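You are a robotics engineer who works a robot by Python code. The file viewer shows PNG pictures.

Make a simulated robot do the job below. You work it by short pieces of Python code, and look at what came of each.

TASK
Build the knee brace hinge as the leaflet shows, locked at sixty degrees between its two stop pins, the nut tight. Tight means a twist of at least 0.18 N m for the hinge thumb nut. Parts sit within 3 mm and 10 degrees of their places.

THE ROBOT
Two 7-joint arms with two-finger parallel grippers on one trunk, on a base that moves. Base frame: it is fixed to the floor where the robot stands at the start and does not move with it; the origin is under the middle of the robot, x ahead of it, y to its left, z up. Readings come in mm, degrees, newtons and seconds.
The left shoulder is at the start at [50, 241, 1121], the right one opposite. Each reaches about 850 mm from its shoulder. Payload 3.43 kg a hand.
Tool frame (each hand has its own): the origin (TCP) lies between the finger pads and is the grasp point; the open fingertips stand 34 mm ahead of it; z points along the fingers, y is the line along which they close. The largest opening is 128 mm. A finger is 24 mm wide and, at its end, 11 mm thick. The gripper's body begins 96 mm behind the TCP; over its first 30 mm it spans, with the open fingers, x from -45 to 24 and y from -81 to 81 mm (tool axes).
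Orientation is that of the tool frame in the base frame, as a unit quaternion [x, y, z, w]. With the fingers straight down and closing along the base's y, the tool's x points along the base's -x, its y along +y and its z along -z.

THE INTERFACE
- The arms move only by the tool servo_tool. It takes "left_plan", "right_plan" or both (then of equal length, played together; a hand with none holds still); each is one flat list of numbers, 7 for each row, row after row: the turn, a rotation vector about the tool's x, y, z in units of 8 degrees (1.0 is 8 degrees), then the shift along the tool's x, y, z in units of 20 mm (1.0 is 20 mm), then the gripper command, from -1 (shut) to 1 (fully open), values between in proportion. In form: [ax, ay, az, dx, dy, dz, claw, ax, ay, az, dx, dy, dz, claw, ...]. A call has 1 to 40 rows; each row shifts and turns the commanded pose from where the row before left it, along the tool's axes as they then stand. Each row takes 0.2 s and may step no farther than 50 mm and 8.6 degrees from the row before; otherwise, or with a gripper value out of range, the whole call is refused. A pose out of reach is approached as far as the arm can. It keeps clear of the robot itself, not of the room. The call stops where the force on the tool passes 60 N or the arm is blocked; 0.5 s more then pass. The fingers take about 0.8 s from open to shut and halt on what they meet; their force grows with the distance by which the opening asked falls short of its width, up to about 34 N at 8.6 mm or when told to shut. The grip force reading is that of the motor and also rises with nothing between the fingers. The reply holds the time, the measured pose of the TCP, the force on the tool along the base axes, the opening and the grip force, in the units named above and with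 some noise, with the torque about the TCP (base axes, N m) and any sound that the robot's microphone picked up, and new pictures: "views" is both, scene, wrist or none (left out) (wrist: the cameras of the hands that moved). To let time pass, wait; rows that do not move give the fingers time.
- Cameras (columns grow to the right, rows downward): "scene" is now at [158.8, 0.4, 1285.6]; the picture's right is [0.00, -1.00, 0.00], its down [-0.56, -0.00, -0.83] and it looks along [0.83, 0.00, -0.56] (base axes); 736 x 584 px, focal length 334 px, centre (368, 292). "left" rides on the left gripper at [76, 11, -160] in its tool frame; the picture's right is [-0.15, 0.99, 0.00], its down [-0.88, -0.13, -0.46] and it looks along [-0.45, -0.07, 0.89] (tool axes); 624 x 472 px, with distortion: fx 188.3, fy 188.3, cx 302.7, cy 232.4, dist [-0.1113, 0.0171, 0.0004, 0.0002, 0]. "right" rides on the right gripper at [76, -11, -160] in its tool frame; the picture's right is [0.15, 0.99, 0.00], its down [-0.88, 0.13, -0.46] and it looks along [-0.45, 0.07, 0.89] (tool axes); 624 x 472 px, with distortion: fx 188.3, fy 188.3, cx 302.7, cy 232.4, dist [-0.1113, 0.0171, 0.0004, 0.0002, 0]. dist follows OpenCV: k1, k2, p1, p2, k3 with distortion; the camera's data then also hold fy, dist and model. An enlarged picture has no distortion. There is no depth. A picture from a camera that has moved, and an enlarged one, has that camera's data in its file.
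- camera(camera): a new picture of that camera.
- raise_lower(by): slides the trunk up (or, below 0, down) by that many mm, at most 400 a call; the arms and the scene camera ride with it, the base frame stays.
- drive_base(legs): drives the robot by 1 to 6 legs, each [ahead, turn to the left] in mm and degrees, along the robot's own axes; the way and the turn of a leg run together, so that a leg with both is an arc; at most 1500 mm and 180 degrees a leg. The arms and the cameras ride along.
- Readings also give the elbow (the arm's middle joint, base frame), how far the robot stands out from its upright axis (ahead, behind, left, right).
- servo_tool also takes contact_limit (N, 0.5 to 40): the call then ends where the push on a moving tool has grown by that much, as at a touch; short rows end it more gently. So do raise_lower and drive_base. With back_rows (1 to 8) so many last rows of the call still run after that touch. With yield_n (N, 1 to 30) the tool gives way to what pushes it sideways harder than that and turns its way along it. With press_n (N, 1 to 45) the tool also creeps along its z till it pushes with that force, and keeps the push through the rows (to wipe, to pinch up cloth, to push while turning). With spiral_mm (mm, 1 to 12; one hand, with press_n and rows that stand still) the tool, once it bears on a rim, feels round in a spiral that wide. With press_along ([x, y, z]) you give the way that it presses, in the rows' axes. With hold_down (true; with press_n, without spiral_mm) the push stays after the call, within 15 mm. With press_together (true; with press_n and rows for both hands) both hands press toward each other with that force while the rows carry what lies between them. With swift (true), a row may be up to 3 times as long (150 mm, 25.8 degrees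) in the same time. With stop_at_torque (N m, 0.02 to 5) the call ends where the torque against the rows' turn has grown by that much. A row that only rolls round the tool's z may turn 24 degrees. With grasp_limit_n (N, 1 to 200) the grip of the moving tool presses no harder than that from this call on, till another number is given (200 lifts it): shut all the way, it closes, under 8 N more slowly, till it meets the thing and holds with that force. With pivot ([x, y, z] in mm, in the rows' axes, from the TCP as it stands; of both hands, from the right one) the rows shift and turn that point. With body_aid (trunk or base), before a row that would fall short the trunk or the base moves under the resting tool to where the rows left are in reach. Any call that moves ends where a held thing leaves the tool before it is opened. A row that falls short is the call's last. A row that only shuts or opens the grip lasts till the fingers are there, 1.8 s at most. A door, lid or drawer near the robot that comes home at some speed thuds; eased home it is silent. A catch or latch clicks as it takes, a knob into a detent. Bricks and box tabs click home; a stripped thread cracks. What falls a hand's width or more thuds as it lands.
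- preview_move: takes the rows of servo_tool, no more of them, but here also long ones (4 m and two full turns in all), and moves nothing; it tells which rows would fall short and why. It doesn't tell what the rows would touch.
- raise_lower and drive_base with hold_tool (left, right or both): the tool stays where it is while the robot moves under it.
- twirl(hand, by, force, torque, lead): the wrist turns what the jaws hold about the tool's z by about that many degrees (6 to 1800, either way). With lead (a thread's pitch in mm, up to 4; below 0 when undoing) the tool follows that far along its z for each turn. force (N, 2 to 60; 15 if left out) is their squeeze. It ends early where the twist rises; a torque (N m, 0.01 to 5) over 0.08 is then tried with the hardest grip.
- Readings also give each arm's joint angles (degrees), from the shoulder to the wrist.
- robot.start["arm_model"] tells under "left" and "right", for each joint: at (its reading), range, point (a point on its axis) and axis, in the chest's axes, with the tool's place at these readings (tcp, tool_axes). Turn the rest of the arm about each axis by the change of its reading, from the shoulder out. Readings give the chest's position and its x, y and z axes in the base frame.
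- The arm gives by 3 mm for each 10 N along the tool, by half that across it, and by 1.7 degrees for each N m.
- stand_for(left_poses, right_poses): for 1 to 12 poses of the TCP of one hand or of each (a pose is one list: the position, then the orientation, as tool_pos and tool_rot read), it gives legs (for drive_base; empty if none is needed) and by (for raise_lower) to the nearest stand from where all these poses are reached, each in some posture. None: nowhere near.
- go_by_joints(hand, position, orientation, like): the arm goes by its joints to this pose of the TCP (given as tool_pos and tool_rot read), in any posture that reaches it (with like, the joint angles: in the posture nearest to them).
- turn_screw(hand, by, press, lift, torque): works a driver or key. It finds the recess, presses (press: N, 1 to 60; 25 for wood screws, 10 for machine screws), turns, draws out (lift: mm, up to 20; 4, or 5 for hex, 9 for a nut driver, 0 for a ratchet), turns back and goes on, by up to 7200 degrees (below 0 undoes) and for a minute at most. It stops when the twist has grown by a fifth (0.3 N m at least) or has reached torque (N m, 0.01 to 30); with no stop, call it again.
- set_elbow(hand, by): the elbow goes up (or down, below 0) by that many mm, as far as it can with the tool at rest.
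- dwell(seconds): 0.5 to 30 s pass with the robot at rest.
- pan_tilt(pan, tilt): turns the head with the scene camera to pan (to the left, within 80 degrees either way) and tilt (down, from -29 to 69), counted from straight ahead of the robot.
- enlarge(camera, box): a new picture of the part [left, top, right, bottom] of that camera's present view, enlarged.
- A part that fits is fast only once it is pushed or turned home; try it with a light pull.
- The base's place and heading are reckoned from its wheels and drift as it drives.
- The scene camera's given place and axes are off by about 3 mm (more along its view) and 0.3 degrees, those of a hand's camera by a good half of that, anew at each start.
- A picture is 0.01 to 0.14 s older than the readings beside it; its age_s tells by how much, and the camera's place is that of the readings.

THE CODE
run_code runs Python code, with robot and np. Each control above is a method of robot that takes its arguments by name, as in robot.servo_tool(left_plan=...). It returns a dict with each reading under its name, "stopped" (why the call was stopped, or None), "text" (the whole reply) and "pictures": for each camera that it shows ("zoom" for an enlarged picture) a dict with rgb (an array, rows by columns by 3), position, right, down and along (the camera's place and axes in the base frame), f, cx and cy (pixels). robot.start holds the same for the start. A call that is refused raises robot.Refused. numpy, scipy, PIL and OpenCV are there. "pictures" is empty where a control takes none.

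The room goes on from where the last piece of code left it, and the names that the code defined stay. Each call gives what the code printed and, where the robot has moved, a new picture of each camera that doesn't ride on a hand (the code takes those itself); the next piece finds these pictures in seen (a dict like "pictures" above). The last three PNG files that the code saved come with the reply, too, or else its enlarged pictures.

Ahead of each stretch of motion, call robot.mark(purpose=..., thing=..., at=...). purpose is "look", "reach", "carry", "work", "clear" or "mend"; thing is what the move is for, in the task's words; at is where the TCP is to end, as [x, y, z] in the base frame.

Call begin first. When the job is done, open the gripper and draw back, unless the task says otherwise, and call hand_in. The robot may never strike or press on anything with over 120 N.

Request:
begin()

```text
The code runs in /workdir/runs/start0.
clock: 0.0
left_tool_pos: [407.8, 164.7, 1067.8]
left_tool_rot: [-0.001, 1.0, 0.0, 0.0]
left_force: [-0.6, 0.5, -0.5]
left_ft_torque: [0.0, 0.03, 0.02]
left_width: 128.1
left_grip_force: 0.0
left_joint angles: [114.1, 39.7, -86.5, 103.4, -67.1, 103.6, -112.9]
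left_elbow: [277.5, 426.8, 1225.5]
right_tool_pos: [320.4, -191.7, 1096.6]
right_tool_rot: [0.0, 1.0, 0.001, -0.001]
right_force: [0.7, 0.3, -0.3]
right_ft_torque: [0.02, 0.0, 0.01]
right_width: 128.0
right_grip_force: 0.1
right_joint angles: [106.9, 46.5, -65.1, 118.6, -59.4, 115.2, -98.2]
right_elbow: [262.0, -455.3, 1192.8]
trunk travel left (down, up): [-292.0, 109.0]
robot x, y, heading: [1.3, 0.9, 0.1]
stands out: [454.0, 280.0, 485.0, 522.0]
chest position: [0.9, 0.3, 1121.2]
chest axes: [[1.0, 0.0, 0.0], [0.0, 1.0, 0.0], [0.0, 0.0, 1.0]]
head pan, tilt: [0.2, 33.8]
at 0 s; pictures: scene
```

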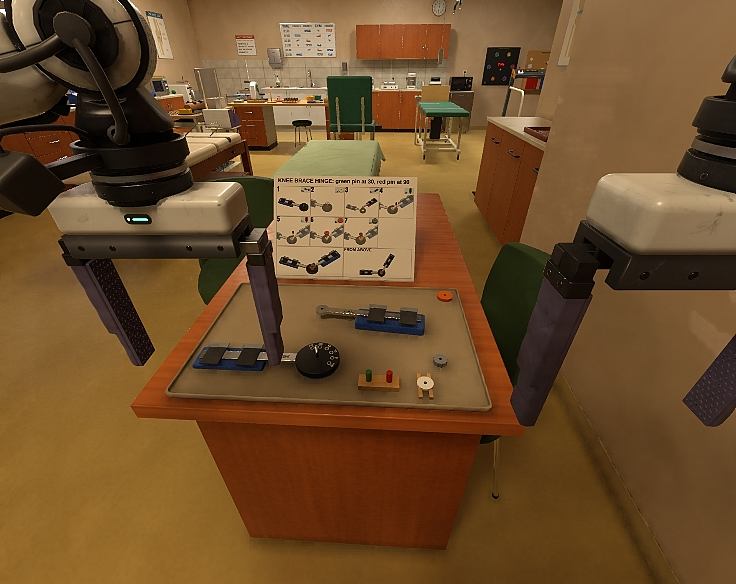

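```python
from PIL import Image
def sv(p,name):
    Image.fromarray(np.asarray(p['rgb']).astype('uint8')).save(name)
r=robot.enlarge(camera='scene',box=[270,170,425,290])
print(r['text']); sv(r['pictures']['zoom'],'a.png')
r=robot.enlarge(camera='scene',box=[160,270,510,420])
sv(r['pictures']['zoom'],'b.png')
print(robot.start.keys())
print(robot.start['arm_model'])
```

```text
4.75 times; it has an f, cx and cy of its own
dict_keys(['stopped', 'text', 'clock', 'left_tool_pos', 'left_tool_rot', 'left_force', 'left_ft_torque', 'left_width', 'left_grip_force', 'left_joint angles', 'left_elbow', 'right_tool_pos', 'right_tool_rot', 'right_force', 'right_ft_torque', 'right_width', 'right_grip_force', 'right_joint angles', 'right_elbow', 'trunk travel left (down, up)', 'robot x, y, heading', 'stands out', 'chest position', 'chest axes', 'head pan, tilt', 'pictures', 'arm_model'])
{'left': {'at': [114.13, 39.74, -86.52, 103.4, -67.08, 103.55, -112.88], 'range': [[-66.0, 170.0], [-23.0, 147.0], [-147.0, 147.0], [2.0, 144.0], [-164.0, 164.0], [-115.0, 115.0], [-172.0, 172.0]], 'point': [[50.0, 176.7, 0.0], [50.0, 241.1, 0.0], [115.3, 300.6, 29.2], [278.7, 424.0, 103.8], [331.4, 347.0, 133.9], [408.8, 164.4, 181.8], [408.9, 164.4, 126.8]], 'axis': [[0.0, -1.0, 0.0], [-0.4088, 0.0, 0.9126], [-0.7018, -0.6393, -0.3144], [0.4435, -0.0467, -0.895], [-0.3797, 0.8948, -0.2349], [0.9205, 0.3907, 0.0006], [-0.0007, 0.0003, 1.0]], 'slides': [False, False, False, False, False, False, False], 'tcp': [409.0, 164.3, -54.2], 'tool_axes': [[-1.0, -0.0021, -0.0007], [-0.0021, 1.0, -0.0003], [0.0007, -0.0003, -1.0]]}, 'right': {'at': [106.88, 46.52, -65.05, 118.64, -59.43, 115.16, -98.24], 'range': [[-66.0, 170.0], [-23.0, 147.0], [-147.0, 147.0], [2.0, 144.0], [-164.0, 164.0], [-115.0, 115.0], [-172.0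, 172.0]], 'point': [[50.0, -176.8, 0.0], [50.0, -241.2, 0.0], [111.2, -308.6, 18.6], [264.3, -453.6, 73.9], [293.1, -374.4, 124.0], [319.5, -191.8, 210.9], [319.5, -191.7, 155.9]], 'axis': [[0.0, -1.0, 0.0], [0.2905, 0.0, -0.9569], [0.6584, -0.7256, 0.1999], [-0.5562, -0.2903, 0.7787], [0.1294, 0.8953, 0.4262], [-0.9897, 0.1432, -0.0004], [0.0006, 0.001, -1.0]], 'slides': [False, False, False, False, False, False, False], 'tcp': [319.6, -191.5, -25.1], 'tool_axes': [[-1.0, -0.0001, -0.0006], [-0.0001, 1.0, 0.001], [0.0006, 0.001, -1.0]]}}
at 0 s; pictures: a.png, b.png
```

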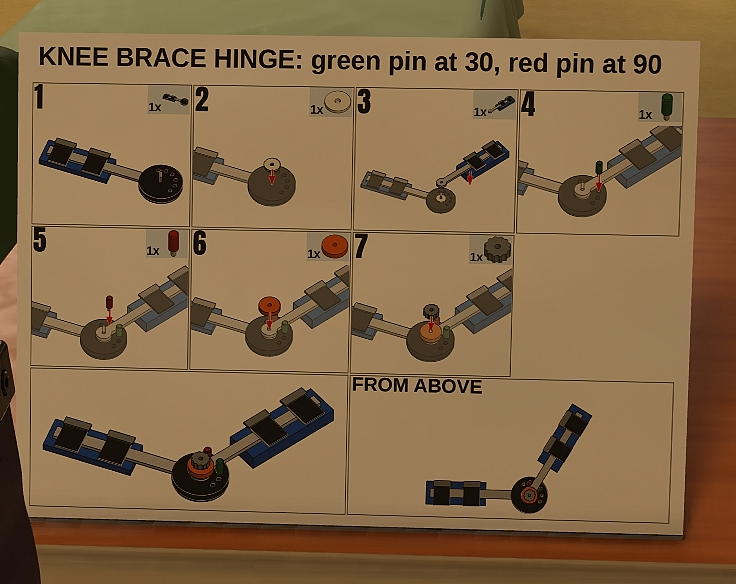

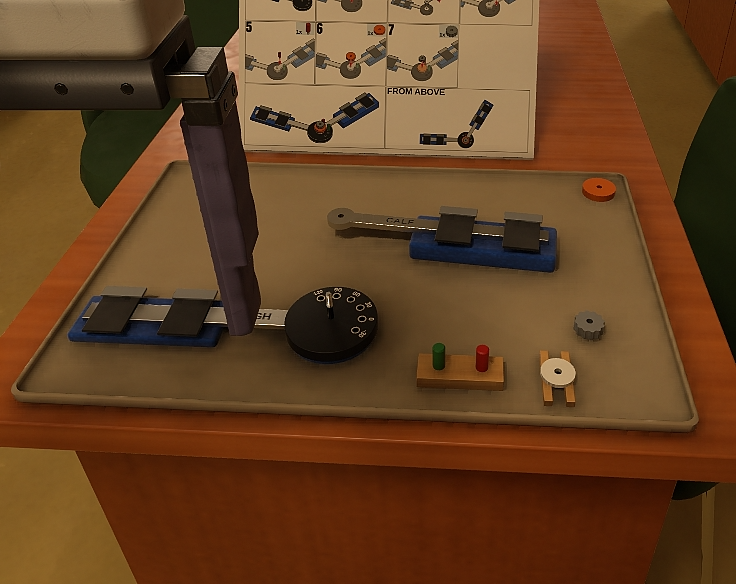

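```python
Z={}
def zoom(name,box,cam='scene'):
    r=robot.enlarge(camera=cam,box=box); p=r['pictures']['zoom']; Z[name]=p; sv(p,name+'.png'); return p
zoom('l1',[275,184,350,250])
zoom('l2',[342,184,417,250])
zoom('l3',[275,225,420,285])
print({k:v for k,v in Z['l1'].items() if k!='rgb'})
```

```text
{'position': array([1.5880e+02, 4.0000e-01, 1.2856e+03]), 'right': array([ 0.0042, -1.    ,  0.    ]), 'down': array([-0.5557, -0.0023, -0.8314]), 'along': array([ 0.8314,  0.0035, -0.5557]), 'f': 2957.9, 'cx': 859.1, 'cy': 955.6, 'age_s': 0.089}
at 0 s; pictures: l1.png, l2.png, l3.png
```

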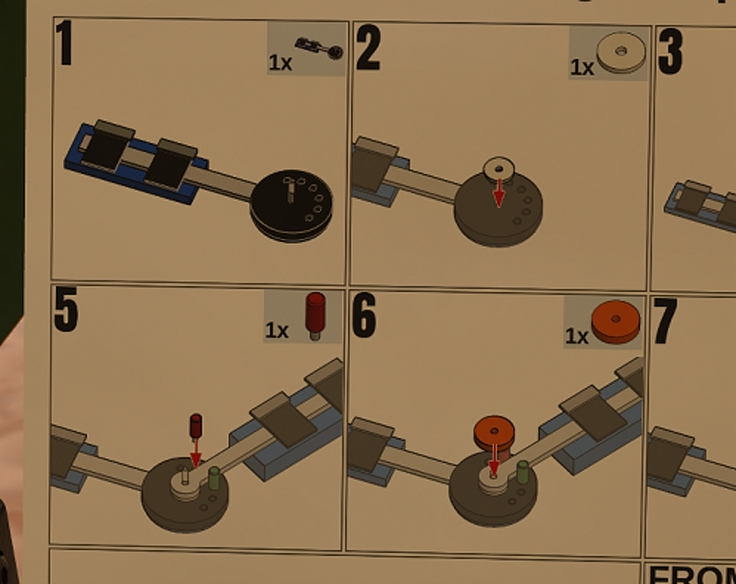

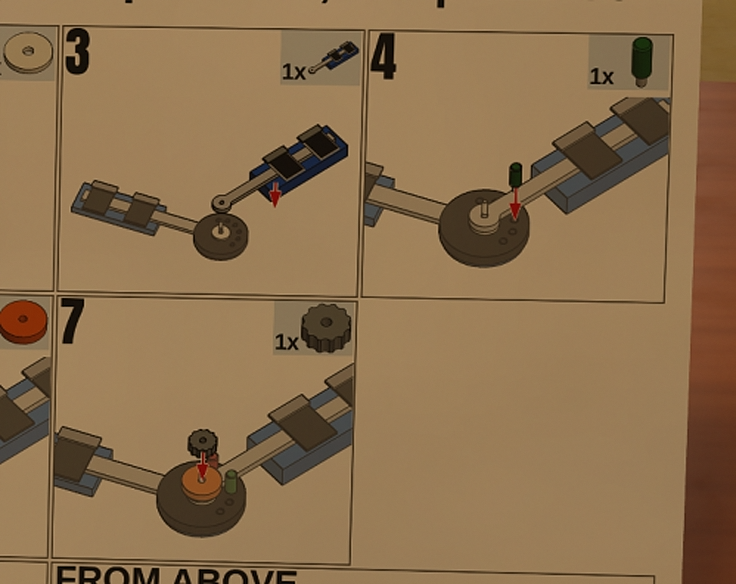

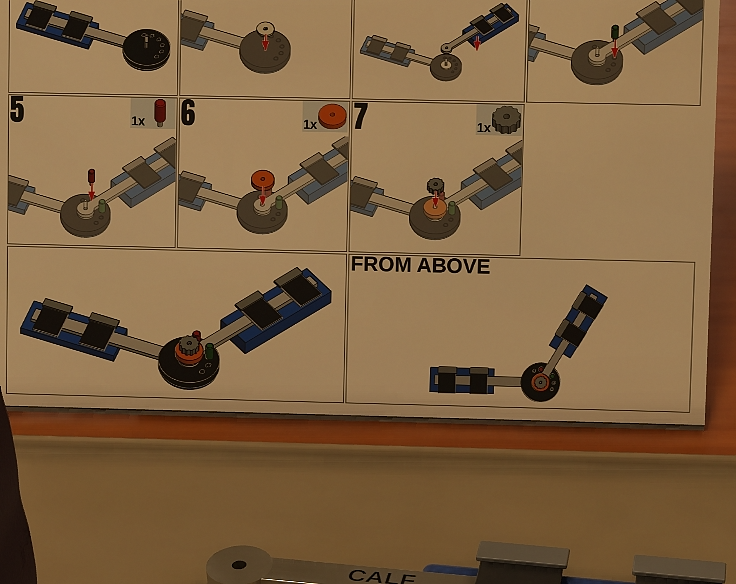

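```python
zoom('hub',[285,332,350,384])
zoom('pins',[350,345,460,410])
zoom('calf',[310,280,460,345])
print({k:v for k,v in robot.start['pictures']['scene'].items() if k!='rgb'})
```

```text
{'position': array([1.5880e+02, 4.0000e-01, 1.2856e+03]), 'right': array([ 0.0042, -1.    ,  0.    ]), 'down': array([-0.5557, -0.0023, -0.8314]), 'along': array([ 0.8314,  0.0035, -0.5557]), 'f': 334.3, 'cx': 368.0, 'cy': 292.0, 'age_s': 0.089}
at 0 s; pictures: hub.png, pins.png, calf.png
```

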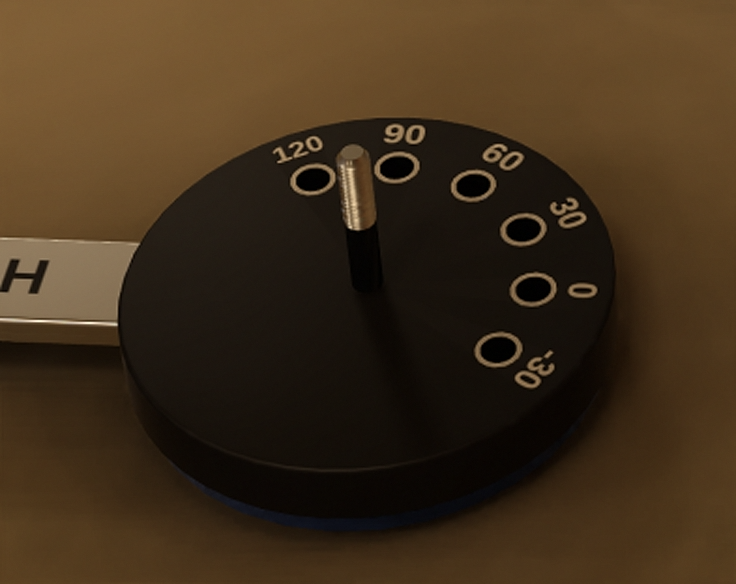

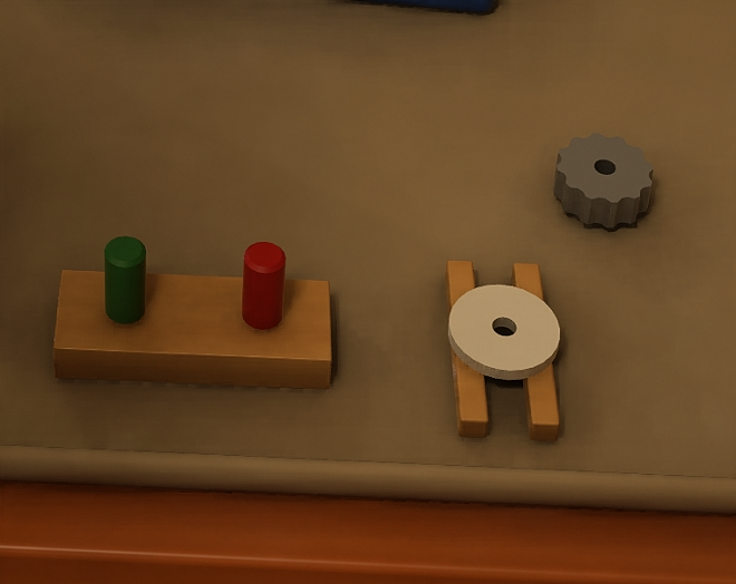

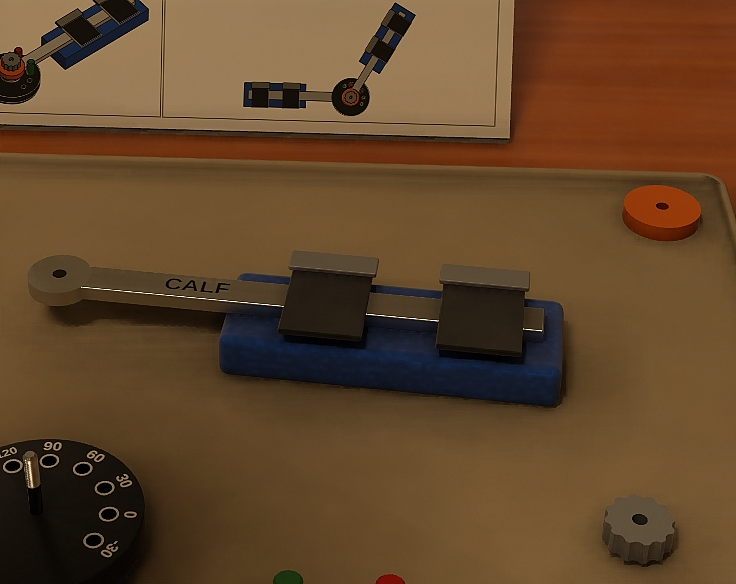

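```python
for c in ['left','right']:
    r=robot.camera(camera=c); p=r['pictures'][c]; Z[c+'0']=p; sv(p,c+'0.png'); print({k:v for k,v in p.items() if k!='rgb'})
zoom('fin',[275,243,415,284])
```

```text
{'position': array([ 332.6,  175.8, 1225.6]), 'right': array([ 0.144 ,  0.9895, -0.0018]), 'down': array([ 0.881 , -0.1274,  0.4558]), 'along': array([ 0.4508, -0.0672, -0.8901]), 'f': 188.3, 'cx': 302.7, 'cy': 232.4, 'fy': 188.3, 'dist': array([-0.1113,  0.0171,  0.0004,  0.0002,  0.    ]), 'model': 'radial', 'age_s': 0.092}
{'position': array([ 243.7, -203.8, 1255.5]), 'right': array([-1.459e-01,  9.893e-01,  1.000e-04]), 'down': array([0.8807, 0.1299, 0.4556]), 'along': array([ 0.4507,  0.0667, -0.8902]), 'f': 188.3, 'cx': 302.7, 'cy': 232.4, 'fy': 188.3, 'dist': array([-0.1113,  0.0171,  0.0004,  0.0002,  0.    ]), 'model': 'radial', 'age_s': 0.087}
at 0 s; pictures: left0.png, right0.png, fin.png
```

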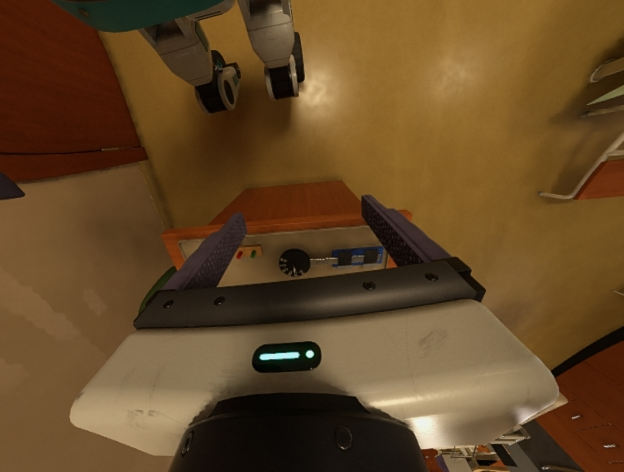

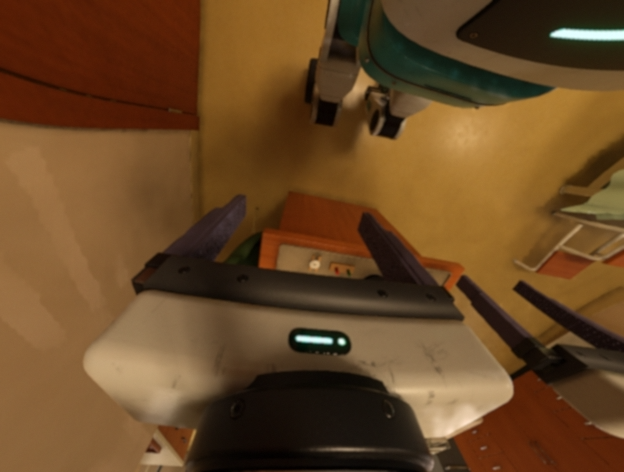

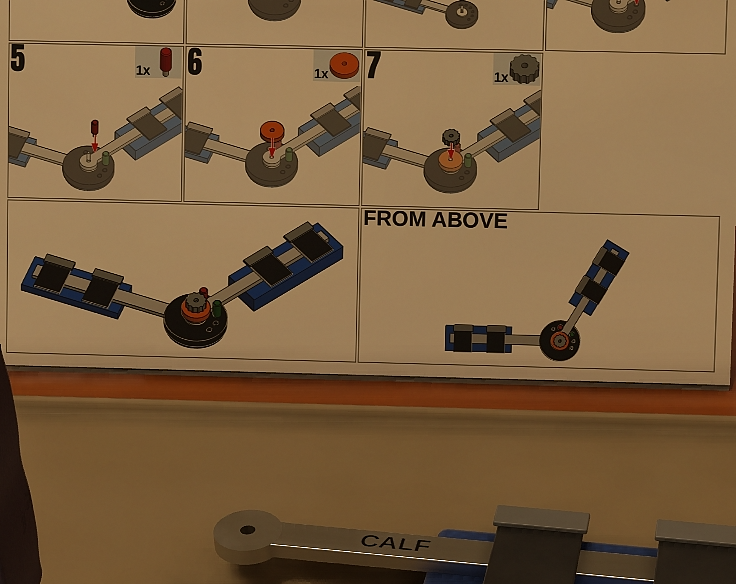

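```python
zoom('Lz',[230,225,330,300],'left')
zoom('Rz',[290,235,370,295],'right')
zoom('fin2',[340,245,415,284])
for n in ['Lz','Rz','hub','pins']: print(n,{k:v for k,v in Z[n].items() if k!='rgb'},Z[n]['rgb'].shape)
```

```text
Lz {'position': array([ 332.6,  175.8, 1225.6]), 'right': array([ 0.144 ,  0.9895, -0.0018]), 'down': array([ 0.881 , -0.1274,  0.4558]), 'along': array([ 0.4508, -0.0672, -0.8901]), 'f': 1141.9, 'cx': 455.5, 'cy': 46.8, 'age_s': 0.092} (471, 624, 3)
Rz {'position': array([ 243.7, -203.8, 1255.5]), 'right': array([-1.459e-01,  9.893e-01,  1.000e-04]), 'down': array([0.8807, 0.1299, 0.4556]), 'along': array([ 0.4507,  0.0667, -0.8902]), 'f': 1432.2, 'cx': 97.8, 'cy': -18.6, 'age_s': 0.087} (471, 624, 3)
hub {'position': array([1.5880e+02, 4.0000e-01, 1.2856e+03]), 'right': array([ 0.0042, -1.    ,  0.    ]), 'down': array([-0.5557, -0.0023, -0.8314]), 'along': array([ 0.8314,  0.0035, -0.5557]), 'f': 3754.3, 'cx': 935.2, 'cy': -449.2, 'age_s': 0.089} (584, 736, 3)
pins {'position': array([1.5880e+02, 4.0000e-01, 1.2856e+03]), 'right': array([ 0.0042, -1.    ,  0.    ]), 'down': array([-0.5557, -0.0023, -0.8314]), 'along': array([ 0.8314,  0.0035, -0.5557]), 'f': 2236.7, 'cx': 120.4, 'cy': -280.1, 'age_s': 0.089} (584, 736, 3)
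at 0 s; pictures: Lz.png, Rz.png, fin2.png
```

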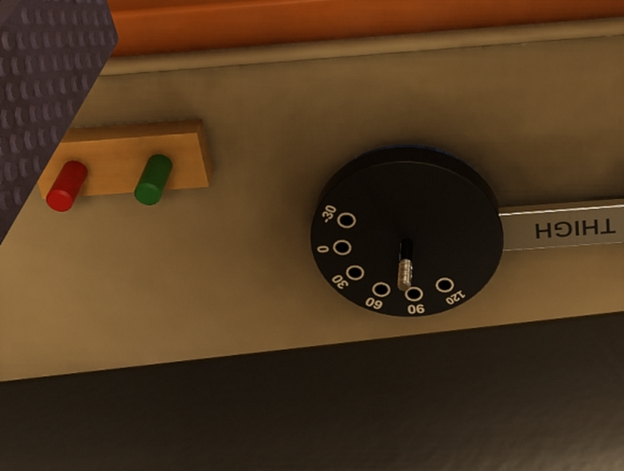

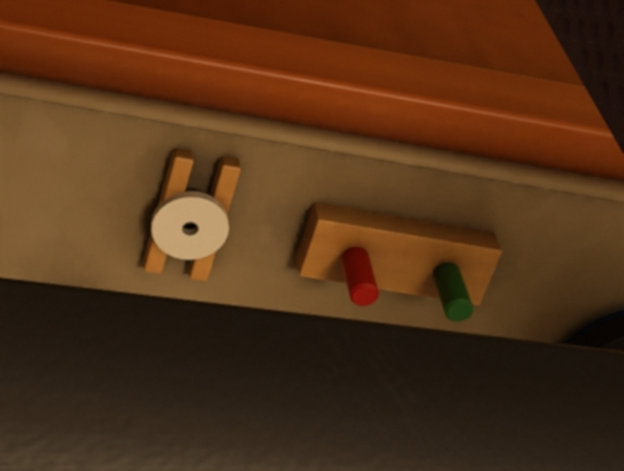

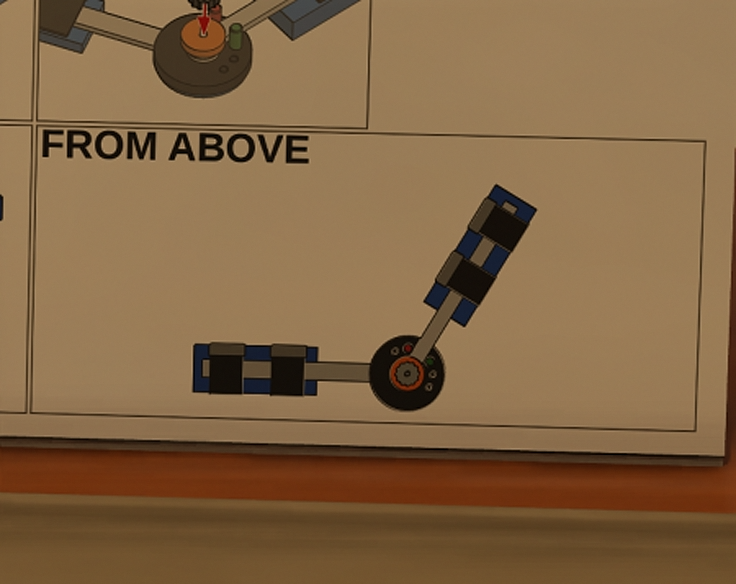

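```python
import cv2
from scipy.spatial.transform import Rotation as Rot
np.set_printoptions(precision=2,suppress=True,linewidth=150)
def ray(p,u,v):
    x=(u-p['cx'])/p['f']; y=(v-p['cy'])/p.get('fy',p['f'])
    if 'dist' in p and p['dist'] is not None:
        K=np.array([[p['f'],0,p['cx']],[0,p['fy'],p['cy']],[0,0,1]])
        x,y=cv2.undistortPoints(np.array([[[u,v]]],float),K,np.array(p['dist']))[0,0]
    d=x*np.array(p['right'])+y*np.array(p['down'])+np.array(p['along'])
    return np.array(p['position'],float),d/np.linalg.norm(d)
def tri(*obs):
    A=np.zeros((3,3));b=np.zeros(3);rs=[]
    for p,u,v in obs:
        if isinstance(p,str):p=Z[p]
        o,d=ray(p,u,v);M=np.eye(3)-np.outer(d,d);A+=M;b+=M@o;rs.append((o,M))
    X=np.linalg.solve(A,b)
    return X,[round(float(np.linalg.norm(M@(X-o))),2) for o,M in rs]
def onz(p,u,v,z):
    if isinstance(p,str):p=Z[p]
    o,d=ray(p,u,v);return o+d*(z-o[2])/d[2]
def proj(p,X):
    if isinstance(p,str):p=Z[p]
    D=np.array(X,float)-p['position'];x=D@p['right']/(D@p['along']);y=D@p['down']/(D@p['along'])
    if 'dist' in p:
        k1,k2,p1,p2,k3=p['dist'];r2=x*x+y*y;s=1+k1*r2+k2*r2*r2
        x,y=x*s+2*p1*x*y+p2*(r2+2*x*x),y*s+p1*(r2+2*y*y)+2*p2*x*y
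    return np.array([p['cx']+p['f']*x,p['cy']+p['f']*y])
H={'-30':((498,350),(346,220)),'0':((533,290),(342,247)),'30':((523,230),(355,272.5)),'60':((473,186),(381,289.5)),'90':((396.5,167),(414,294)),'120':((312.5,179),(445,285.5)),'top':((351,153),(404.5,287))}
for k,(a,b) in H.items(): print(k,tri(('hub',*a),('Lz',*b)))
print('green',tri(('pins',125,249),('Lz',148,194),('Rz',459,310)))
print('red',tri(('pins',264,255),('Lz',59,201),('Rz',364,295)))
print('green SR',tri(('pins',125,249),('Rz',459,310)),tri(('Lz',148,194),('Rz',459,310)),tri(('pins',125,249),('Lz',148,194)))
print('washer',tri(('pins',504,326),('Rz',190,228)))
```

```text
-30 (array([631.36,  80.45, 797.99]), [1.39, 1.39])
0 (array([646.36,  75.67, 797.69]), [1.44, 1.44])
30 (array([661.81,  78.92, 797.58]), [1.41, 1.41])
60 (array([673.35,  89.31, 797.66]), [1.36, 1.36])
90 (array([678.45, 104.27, 797.51]), [1.45, 1.45])
120 (array([675.6 , 119.6 , 797.25]), [1.33, 1.33])
top (array([648.63, 106.03, 828.9 ]), [1.31, 1.31])
green (array([601.41,  -1.71, 803.61]), [5.02, 1.69, 3.48])
red (array([598.85, -41.49, 804.35]), [5.1, 1.72, 3.54])
green SR (array([607.73,   0.04, 797.4 ]), [3.96, 3.96]) (array([601.17,  -3.26, 800.25]), [0.43, 0.43]) (array([593.78,   1.79, 815.69]), [1.81, 1.81])
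washer (array([ 602.16, -111.16,  771.5 ]), [4.12, 4.12])
at 0 s; pictures: none, as the robot has not moved
```

```python
S=robot.start['pictures']['scene']; Z['S0']=S
print('desk bottom',onz(S,250,537,0),onz(S,446,548,0))
print('desk edge',onz(S,132,406,755),onz(S,520,426,755))
print('tray',[onz(S,*q,762) for q in [(167,393),(490,408),(462,290),(241,283)]])
print('cap',onz('calf',662,206,770),'nut',onz('pins',605,167,774),'eye',onz('calf',59,273,805),'barend',onz('calf',543,316,802))
print('wheels',onz('left0',283,98,50),onz('left0',217,112,50),onz('right0',325,125,50))
def Q(yaw):  # fingers down, turned by yaw (deg, CCW from above)
    return (Rot.from_euler('z',yaw,degrees=True)*Rot.from_quat([0,1,0,0]))
def pose(p,yaw): return [float(x) for x in p]+[float(x) for x in Q(yaw).as_quat()]
rp=[pose([602,-111,800],0),pose([648,106,830],0),pose([648,106,890],-34),pose([648,106,890],60),pose([780,20,830],-93),pose([720,58,870],-33),pose([860,-200,795],0),pose([660,-150,800],0),pose([678,104,850],26)]
print(robot.stand_for(right_poses=rp,left_poses=[pose([655,200,820],90)]))
print(robot.stand_for(right_poses=rp))
print(robot.stand_for(right_poses=rp[:6]))
```

```text
desk bottom [625.21 391.91   0.  ] [ 597.45 -249.29    0.  ]
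desk edge [562.77 448.46 755.  ] [ 523.23 -269.45  755.  ]
tray [array([587.72, 392.38, 762.  ]), array([ 555.82, -224.28,  762.  ]), array([ 953.53, -263.59,  762.  ]), array([988.17, 376.87, 762.  ])]
cap [ 916.42 -207.1   770.  ] nut [ 669.93 -150.99  774.  ] eye [805.31 113.84 805.  ] barend [ 776.02 -120.11  802.  ]
wheels [109.44  99.07  50.  ] [ 110.97 -278.16   50.  ] [150.09 -88.07  50.  ]
{'stopped': None, 'text': 'legs: [[0.0, 14.0], [309.2, 0.0], [0.0, -14.0]]\nby: 0.0', 'legs': [[0.0, 14.0], [309.2, 0.0], [0.0, -14.0]], 'by': 0.0, 'pictures': {}}
{'stopped': None, 'text': 'legs: [[0.0, 14.0], [309.2, 0.0], [0.0, -14.0]]\nby: 0.0', 'legs': [[0.0, 14.0], [309.2, 0.0], [0.0, -14.0]], 'by': 0.0, 'pictures': {}}
{'stopped': None, 'text': 'legs: [[0.0, 14.0], [309.2, 0.0], [0.0, -14.0]]\nby: 0.0', 'legs': [[0.0, 14.0], [309.2, 0.0], [0.0, -14.0]], 'by': 0.0, 'pictures': {}}
at 0 s; pictures: scene
```

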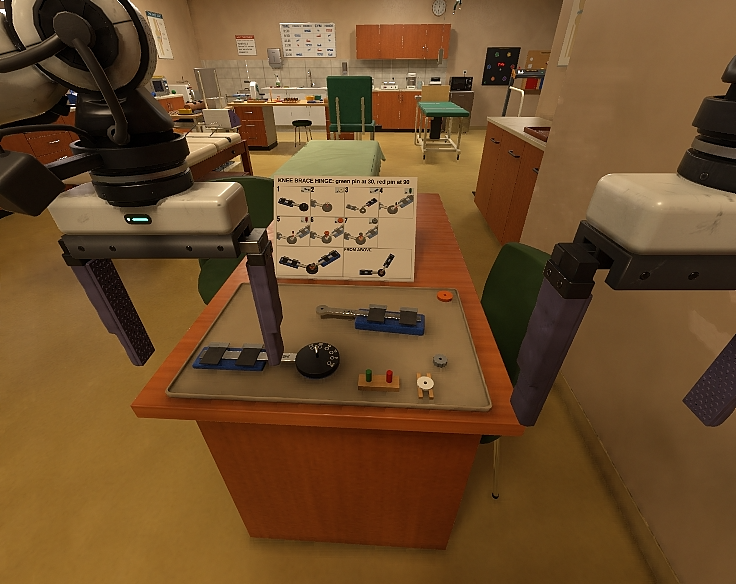

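```python
print('wall',onz(S,562,388,0),onz(S,690,575,0), 'chair leg',onz(S,495,497,0))
print('torso bound',onz('left0',215,25,755),onz('right0',500,106,755),onz('right0',400,75,755),onz('left0',215,25,300),onz('right0',400,75,300))
ps=[]
for i in range(4):
    r=robot.camera(camera='right'); ps.append(np.r_[r['pictures']['right']['position'],r['pictures']['right']['along']*1000])
print(np.array(ps)); print(r.keys(), r['text'])
AM=robot.start['arm_model']
def fk(hand,q):
    m=AM[hand];R=np.eye(3);t=np.zeros(3);pts=[]
    for i in range(7):
        a=np.array(m['axis'][i]);a/=np.linalg.norm(a);p=np.array(m['point'][i])
        pts.append(R@p+t)
        Ri=Rot.from_rotvec(a*np.radians(q[i]-m['at'][i])).as_matrix()
        t=R@(p-Ri@p)+t;R=R@Ri
    return R@np.array(m['tcp'])+t,R@np.array(m['tool_axes']).T,np.array(pts)
from scipy.optimize import least_squares
def ik(hand,p,R,base,q0=None):
    m=AM[hand];rg=np.array(m['range']);Rb=Rot.from_euler('z',base[2],degrees=True).as_matrix()
    pl=Rb.T@(np.array(p)-np.array([base[0],base[1],base[3]]));Rl=Rb.T@R
    mid=rg.mean(1);hw=(rg[:,1]-rg[:,0])/2
    q0=np.clip(np.array(m['at'] if q0 is None else q0,float),rg[:,0]+.5,rg[:,1]-.5)
    def f(q):
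        a,b,_=fk(hand,q);return np.r_[a-pl,Rot.from_matrix(b@Rl.T).as_rotvec()*300,1.0*((q-mid)/hw)**4]
    s=least_squares(f,q0,bounds=(rg[:,0],rg[:,1]),max_nfev=60)
    return s.x,np.linalg.norm(s.fun[:6]),Rb@fk(hand,s.x)[2][3]+np.array([base[0],base[1],base[3]])
T=[('washer',[602,-111,805],-3),('hub',[648,106,830],-3),('hub-34',[648,106,890],-34),('calfpick',[790,35,830],-95),('calfpick+',[790,35,830],85),('calfplace',[715,62,870],-33),('calfplace+',[715,62,870],147),('cap',[916,-207,795],0),('nut',[670,-150,800],0),('pin',[600,-40,830],0),('red',[678,104,850],26)]
for base in [(211,47,25,1121),(260,34,15,1121)]:
    print(base)
    for n,p,y in T:
        q,e,el=ik('right',p,Q(y).as_matrix(),base);print(n,q.round(),round(e,1),el.round())
    q,e,el=ik('left',[660,260,820],Q(0).as_matrix(),base);print('L',q.round(),round(e,1),el.round())
```

```text
wall [1249.9  -934.09    0.  ] [ 531.38 -981.17    0.  ] chair leg [ 752.69 -455.44    0.  ]
torso bound [ 85.59  33.99 755.  ] [ 68.9  274.34 755.  ] [ 68.11  -6.74 755.  ] [-153.23 -103.12  300.  ] [-91.52 172.41 300.  ]
[[ 243.7 -203.8 1255.5  450.7   66.7 -890.2]
 [ 243.7 -203.8 1255.5  450.7   66.7 -890.2]
 [ 243.7 -203.8 1255.5  450.7   66.7 -890.2]
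 [ 243.7 -203.8 1255.5  450.7   66.7 -890.2]]
dict_keys(['stopped', 'text', 'taken', 'pictures']) taken
(211, 47, 25, 1121)
washer [  64.   82.  -82.  137. -106.   81.  -95.] 0.0 [ 541. -400. 1095.]
hub [  91.   36. -101.  108.  -93.   79.  -80.] 0.0 [ 667. -189. 1122.]
hub-34 [ 101.   36. -103.  109.  -83.   81.  -49.] 0.0 [ 662. -191. 1169.]
calfpick [ 89.  44. -99.  86. -90.  81. -18.] 0.0 [ 658. -231. 1114.]
calfpick+ [ 110.   38. -130.  103.  -90.   61. -172.] 72.2 [ 654. -212. 1196.]
calfplace [  97.   43. -102.  102.  -87.   82.  -64.] 0.0 [ 657. -230. 1145.]
calfplace+ [ 129.   15. -147.  132. -116.   42. -172.] 158.8 [ 611. -109. 1297.]
cap [  79.   55.  -90.   51.  -89.   79. -160.] 0.0 [ 633. -292. 1086.]
nut [  61.   84.  -77.  124. -101.   78. -115.] 0.0 [ 530. -408. 1100.]
pin [  85.   66.  -97.  135. -100.   83.  -85.] 0.0 [ 605. -338. 1105.]
red [  94.   36. -101.  103.  -89.   80. -115.] 0.0 [ 666. -192. 1135.]
L [  88.    8. -100.   74.  -89.   80. -139.] 0.0 [ 425.  439. 1109.]
(260, 34, 15, 1121)
washer [  78.   64.  -97.  138. -107.   82.  -86.] 0.0 [ 586. -408. 1088.]
hub [  92.   19. -103.  104.  -91.   78.  -77.] 0.0 [ 681. -186. 1129.]
hub-34 [ 102.   19. -103.  105.  -81.   79.  -47.] 0.0 [ 676. -188. 1181.]
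calfpick [  90.   28. -100.   85.  -89.   80.  -14.] 0.0 [ 677. -239. 1119.]
calfpick+ [ 103.   26. -118.   99.  -90.   66. -172.] 62.3 [ 673. -230. 1175.]
calfplace [  98.   27. -102.  100.  -85.   80.  -61.] 0.0 [ 676. -232. 1155.]
calfplace+ [ 136.   -4. -147.  129. -113.   24. -172.] 135.2 [ 580.  -98. 1333.]
cap [  82.   45.  -93.   58.  -90.   79. -152.] 0.0 [ 646. -326. 1087.]
nut [  77.   69.  -93.  126. -103.   80. -107.] 0.0 [ 565. -426. 1090.]
pin [  90.   47. -103.  134.  -99.   81.  -78.] 0.0 [ 644. -333. 1116.]
red [  95.   20. -102.  100.  -87.   79. -112.] 0.0 [ 681. -191. 1143.]
L [  90.   31. -101.  101.  -92.   79. -125.] 0.0 [ 475.  489. 1116.]
at 0 s; pictures: none, as the robot has not moved
```

```python
def zat(name,X,cam='scene',w=None,ref=None):
    p=ref if ref is not None else robot.camera(camera=cam)['pictures'][cam]
    u,v=proj(p,X); hh,ww=p['rgb'].shape[:2]
    w=w or ww/6; h=w*hh/ww
    l=min(max(u-w/2,0),ww-w); t=min(max(v-h/2,0),hh-h)
    return zoom(name,[int(round(l)),int(round(t)),int(round(l+w)),int(round(t+h))],cam)
zat('A_hub',[648,106,800],w=60); zat('A_washer',[602,-111,772],w=50); zat('A_nut',[670,-151,772],w=50);zat('A_pins',[601,-20,785],w=60)
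zat('A_cap',[916,-207,770],w=50); zat('A_eye',[800,80,800],w=60); zat('A_thigh',[660,290,790],w=100)
```

```text
at 0 s; pictures: A_cap.png, A_eye.png, A_thigh.png
```

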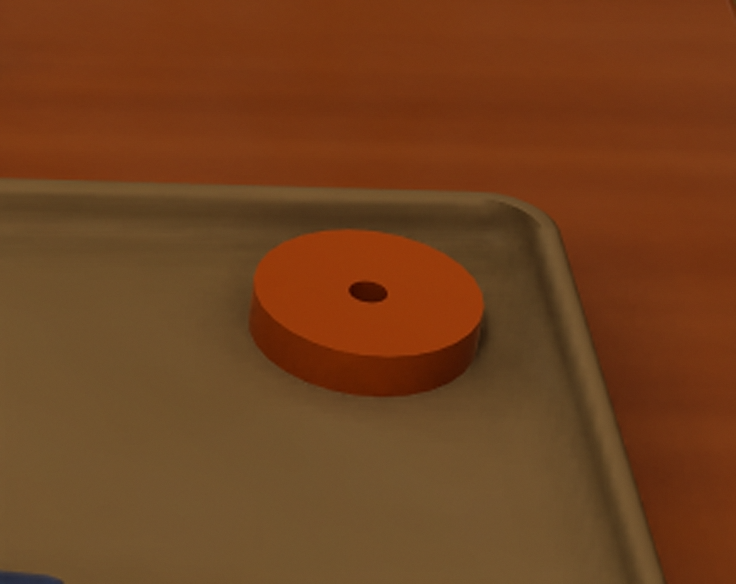

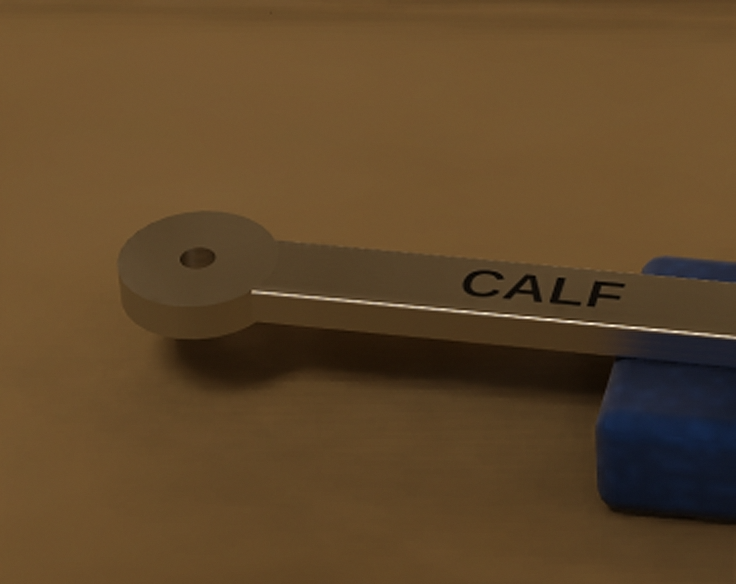

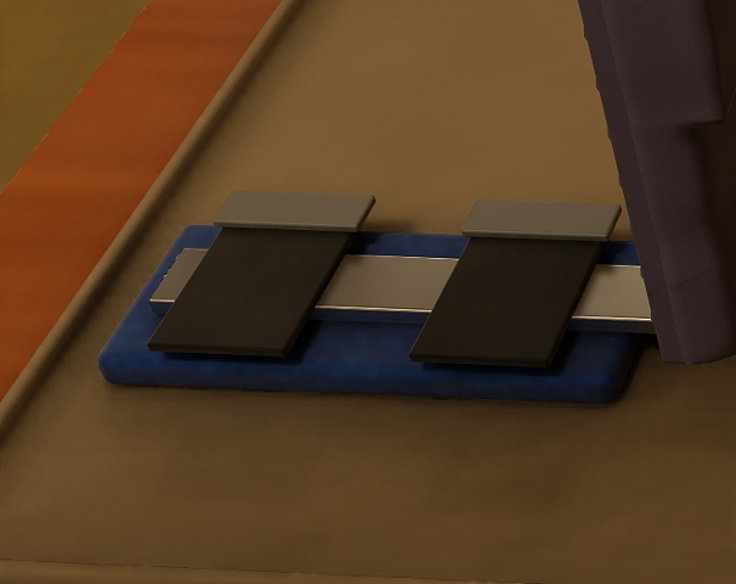

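```python
print(tri(('left0',215,110),('right0',325,123)),tri(('left0',283,97),('right0',385,136)))
zoom('b1',[120,0,330,130],'left');zoom('b2',[280,0,460,150],'right')
```

```text
(array([ 176.38, -128.41,  451.22]), [2.17, 2.17]) (array([177.46, 124.65, 430.13]), [0.88, 0.88])
at 0 s; pictures: b1.png, b2.png
```

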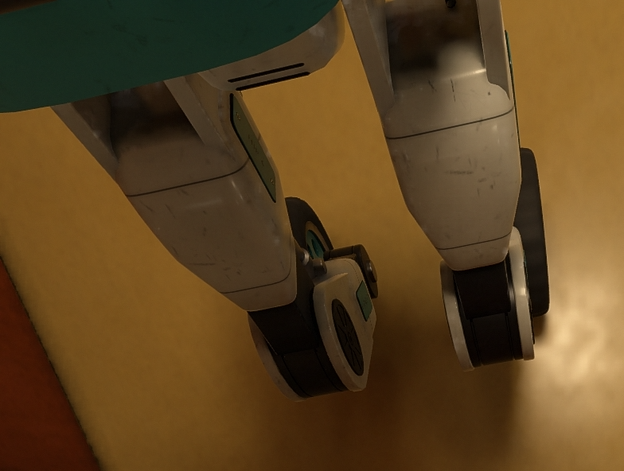

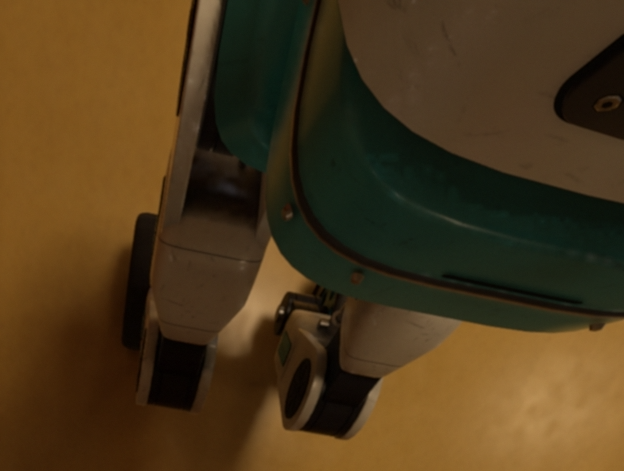

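```python
robot.mark(purpose='reach',thing='washer',at=[590,0,1097])
r=robot.drive_base(legs=[[228,24]]); print(r['text']); LAST=r
robot.mark(purpose='look',thing='hinge parts on the tray',at=[float(x) for x in r['right_tool_pos']])
r=robot.pan_tilt(pan=-30,tilt=55); print(r['text']); LAST=r
Z['S1']=r['pictures']['scene']; print({k:v for k,v in Z['S1'].items() if k!='rgb'})
```

```text
clock: 2.0
left_tool_pos: [528.1, 370.5, 1066.6]
left_tool_rot: [-0.216, 0.977, 0.0, 0.001]
left_force: [-0.4, -0.7, -0.1]
left_ft_torque: [-0.02, -0.01, 0.01]
left_width: 128.1
left_grip_force: 0.1
left_joint angles: [114.1, 39.8, -86.5, 103.3, -67.1, 103.6, -113.0]
left_elbow: [303.1, 551.6, 1224.9]
right_tool_pos: [597.4, 8.0, 1095.5]
right_tool_rot: [-0.214, 0.977, 0.001, -0.001]
right_force: [0.1, 0.8, 0.0]
right_ft_torque: [0.0, 0.04, 0.05]
right_width: 128.0
right_grip_force: 0.2
right_joint angles: [106.8, 46.6, -65.0, 118.6, -59.5, 115.2, -98.3]
right_elbow: [656.4, -255.4, 1199.2]
trunk travel left (down, up): [-292.0, 109.0]
robot x, y, heading: [227.0, 50.5, 24.9]
stands out: [455.0, 280.0, 485.0, 522.0]
chest position: [225.1, 48.5, 1121.1]
chest axes: [[0.9082, 0.4186, -0.0001], [-0.4186, 0.9082, -0.0001], [0.0001, 0.0002, 1.0]]
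head pan, tilt: [0.2, 33.8]
clock: 3.4
left_tool_pos: [528.5, 370.6, 1066.7]
left_tool_rot: [-0.216, 0.977, 0.0, 0.001]
left_force: [0.2, 0.1, 0.2]
left_ft_torque: [-0.03, 0.03, 0.01]
left_width: 128.1
left_grip_force: 0.0
left_joint angles: [114.1, 39.8, -86.5, 103.3, -67.1, 103.6, -113.0]
left_elbow: [302.9, 549.1, 1223.4]
right_tool_pos: [597.9, 8.2, 1095.5]
right_tool_rot: [-0.215, 0.977, 0.002, 0.0]
right_force: [0.8, 0.1, -0.2]
right_ft_torque: [0.02, 0.01, 0.01]
right_width: 128.0
right_grip_force: 0.1
right_joint angles: [106.8, 46.5, -65.0, 118.6, -59.5, 115.2, -98.3]
right_elbow: [658.5, -251.5, 1194.7]
trunk travel left (down, up): [-292.0, 109.0]
robot x, y, heading: [227.5, 50.7, 25.0]
stands out: [454.0, 280.0, 485.0, 522.0]
chest position: [225.6, 48.5, 1121.1]
chest axes: [[0.908, 0.4189, 0.0], [-0.4189, 0.908, 0.0], [0.0, 0.0, 1.0]]
head pan, tilt: [-29.9, 54.9]
{'position': array([ 361.7,   71.1, 1255.5]), 'right': array([-0.09, -1.  ,  0.  ]), 'down': array([-0.82,  0.07, -0.57]), 'along': array([ 0.57, -0.05, -0.82]), 'f': 334.3, 'cx': 368.0, 'cy': 292.0, 'age_s': 0.075}
at 3 s; pictures: scene
```

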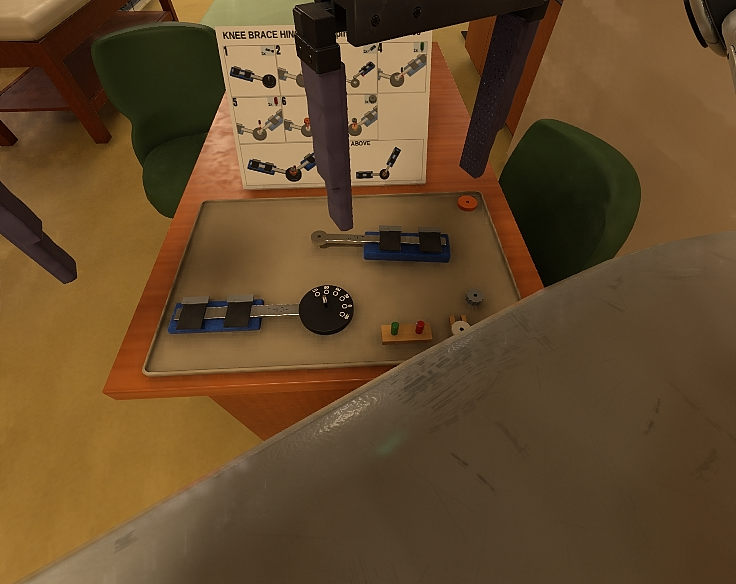

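```python
for c in ['left','right']:
    p=robot.camera(camera=c)['pictures'][c]; Z[c+'1']=p; sv(p,c+'1.png')
zat('B_hub',[648,106,800],w=75)
```

```text
at 3 s; pictures: left1.png, right1.png, B_hub.png
```

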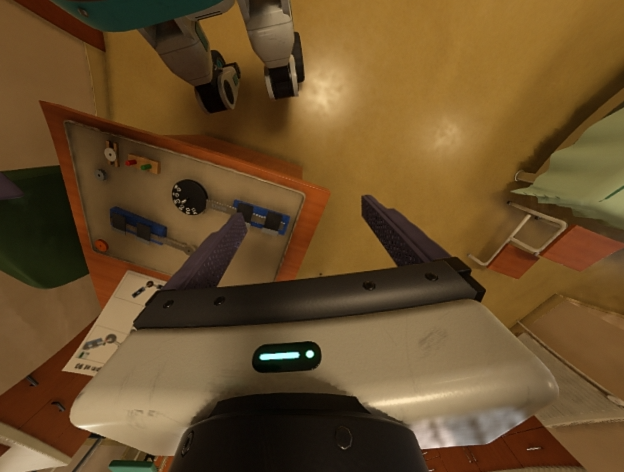

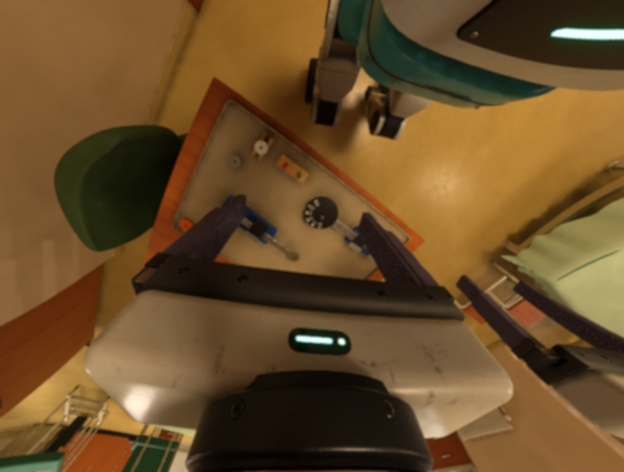

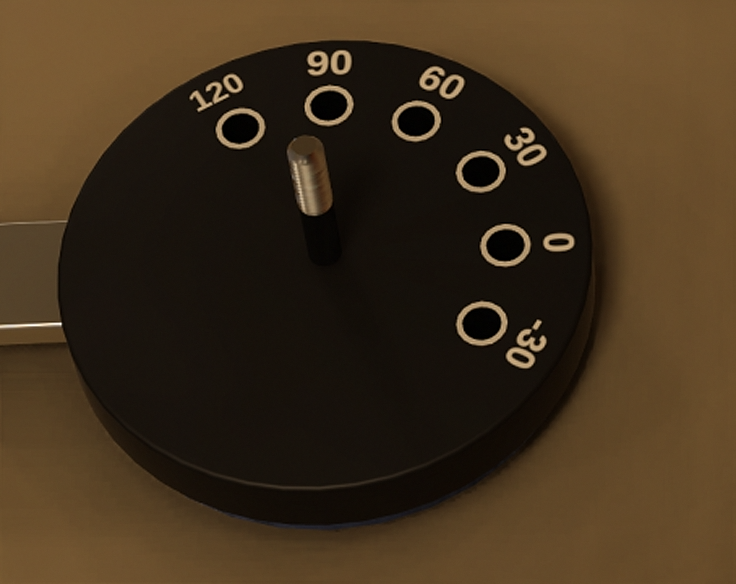

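```python
zat('R1_w',[620,-75,775],'right',w=104); zat('R1_hub',[680,106,795],'right',w=104); zat('L1_w',[620,-10,780],'left',w=130)
```

```text
at 3 s; pictures: R1_w.png, R1_hub.png, L1_w.png
```

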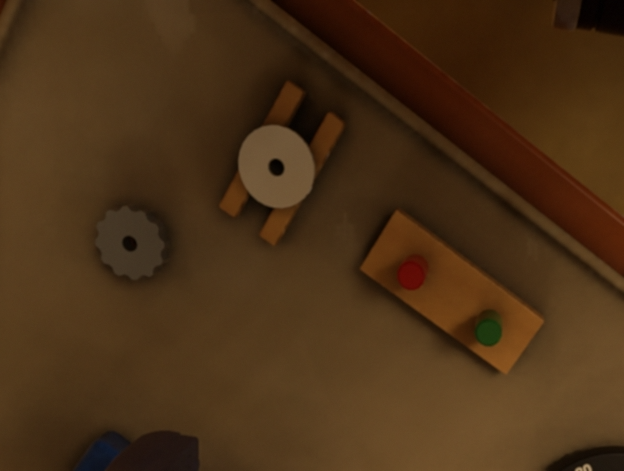

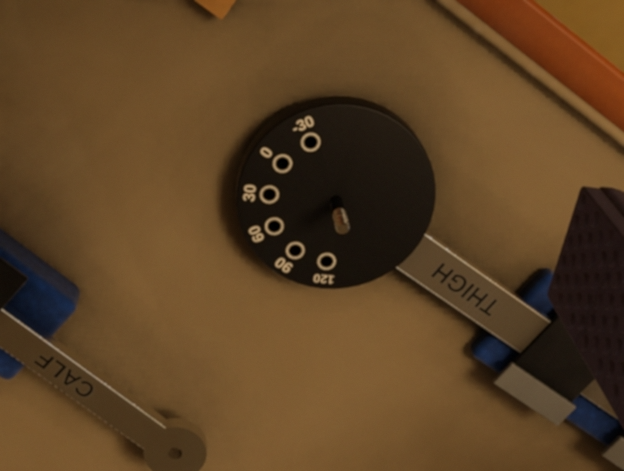

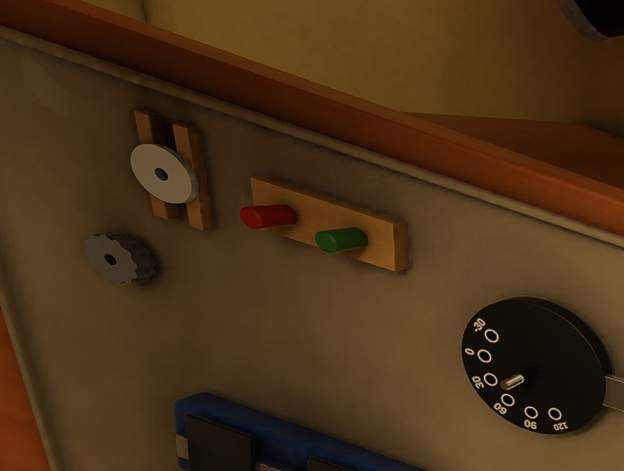

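```python
zat('B_w',[620,-75,775],w=122); zat('B_calf',[785,-5,795],w=160); zat('B_cap',[916,-207,770],w=60)
```

```text
at 3 s; pictures: B_w.png, B_calf.png, B_cap.png
```

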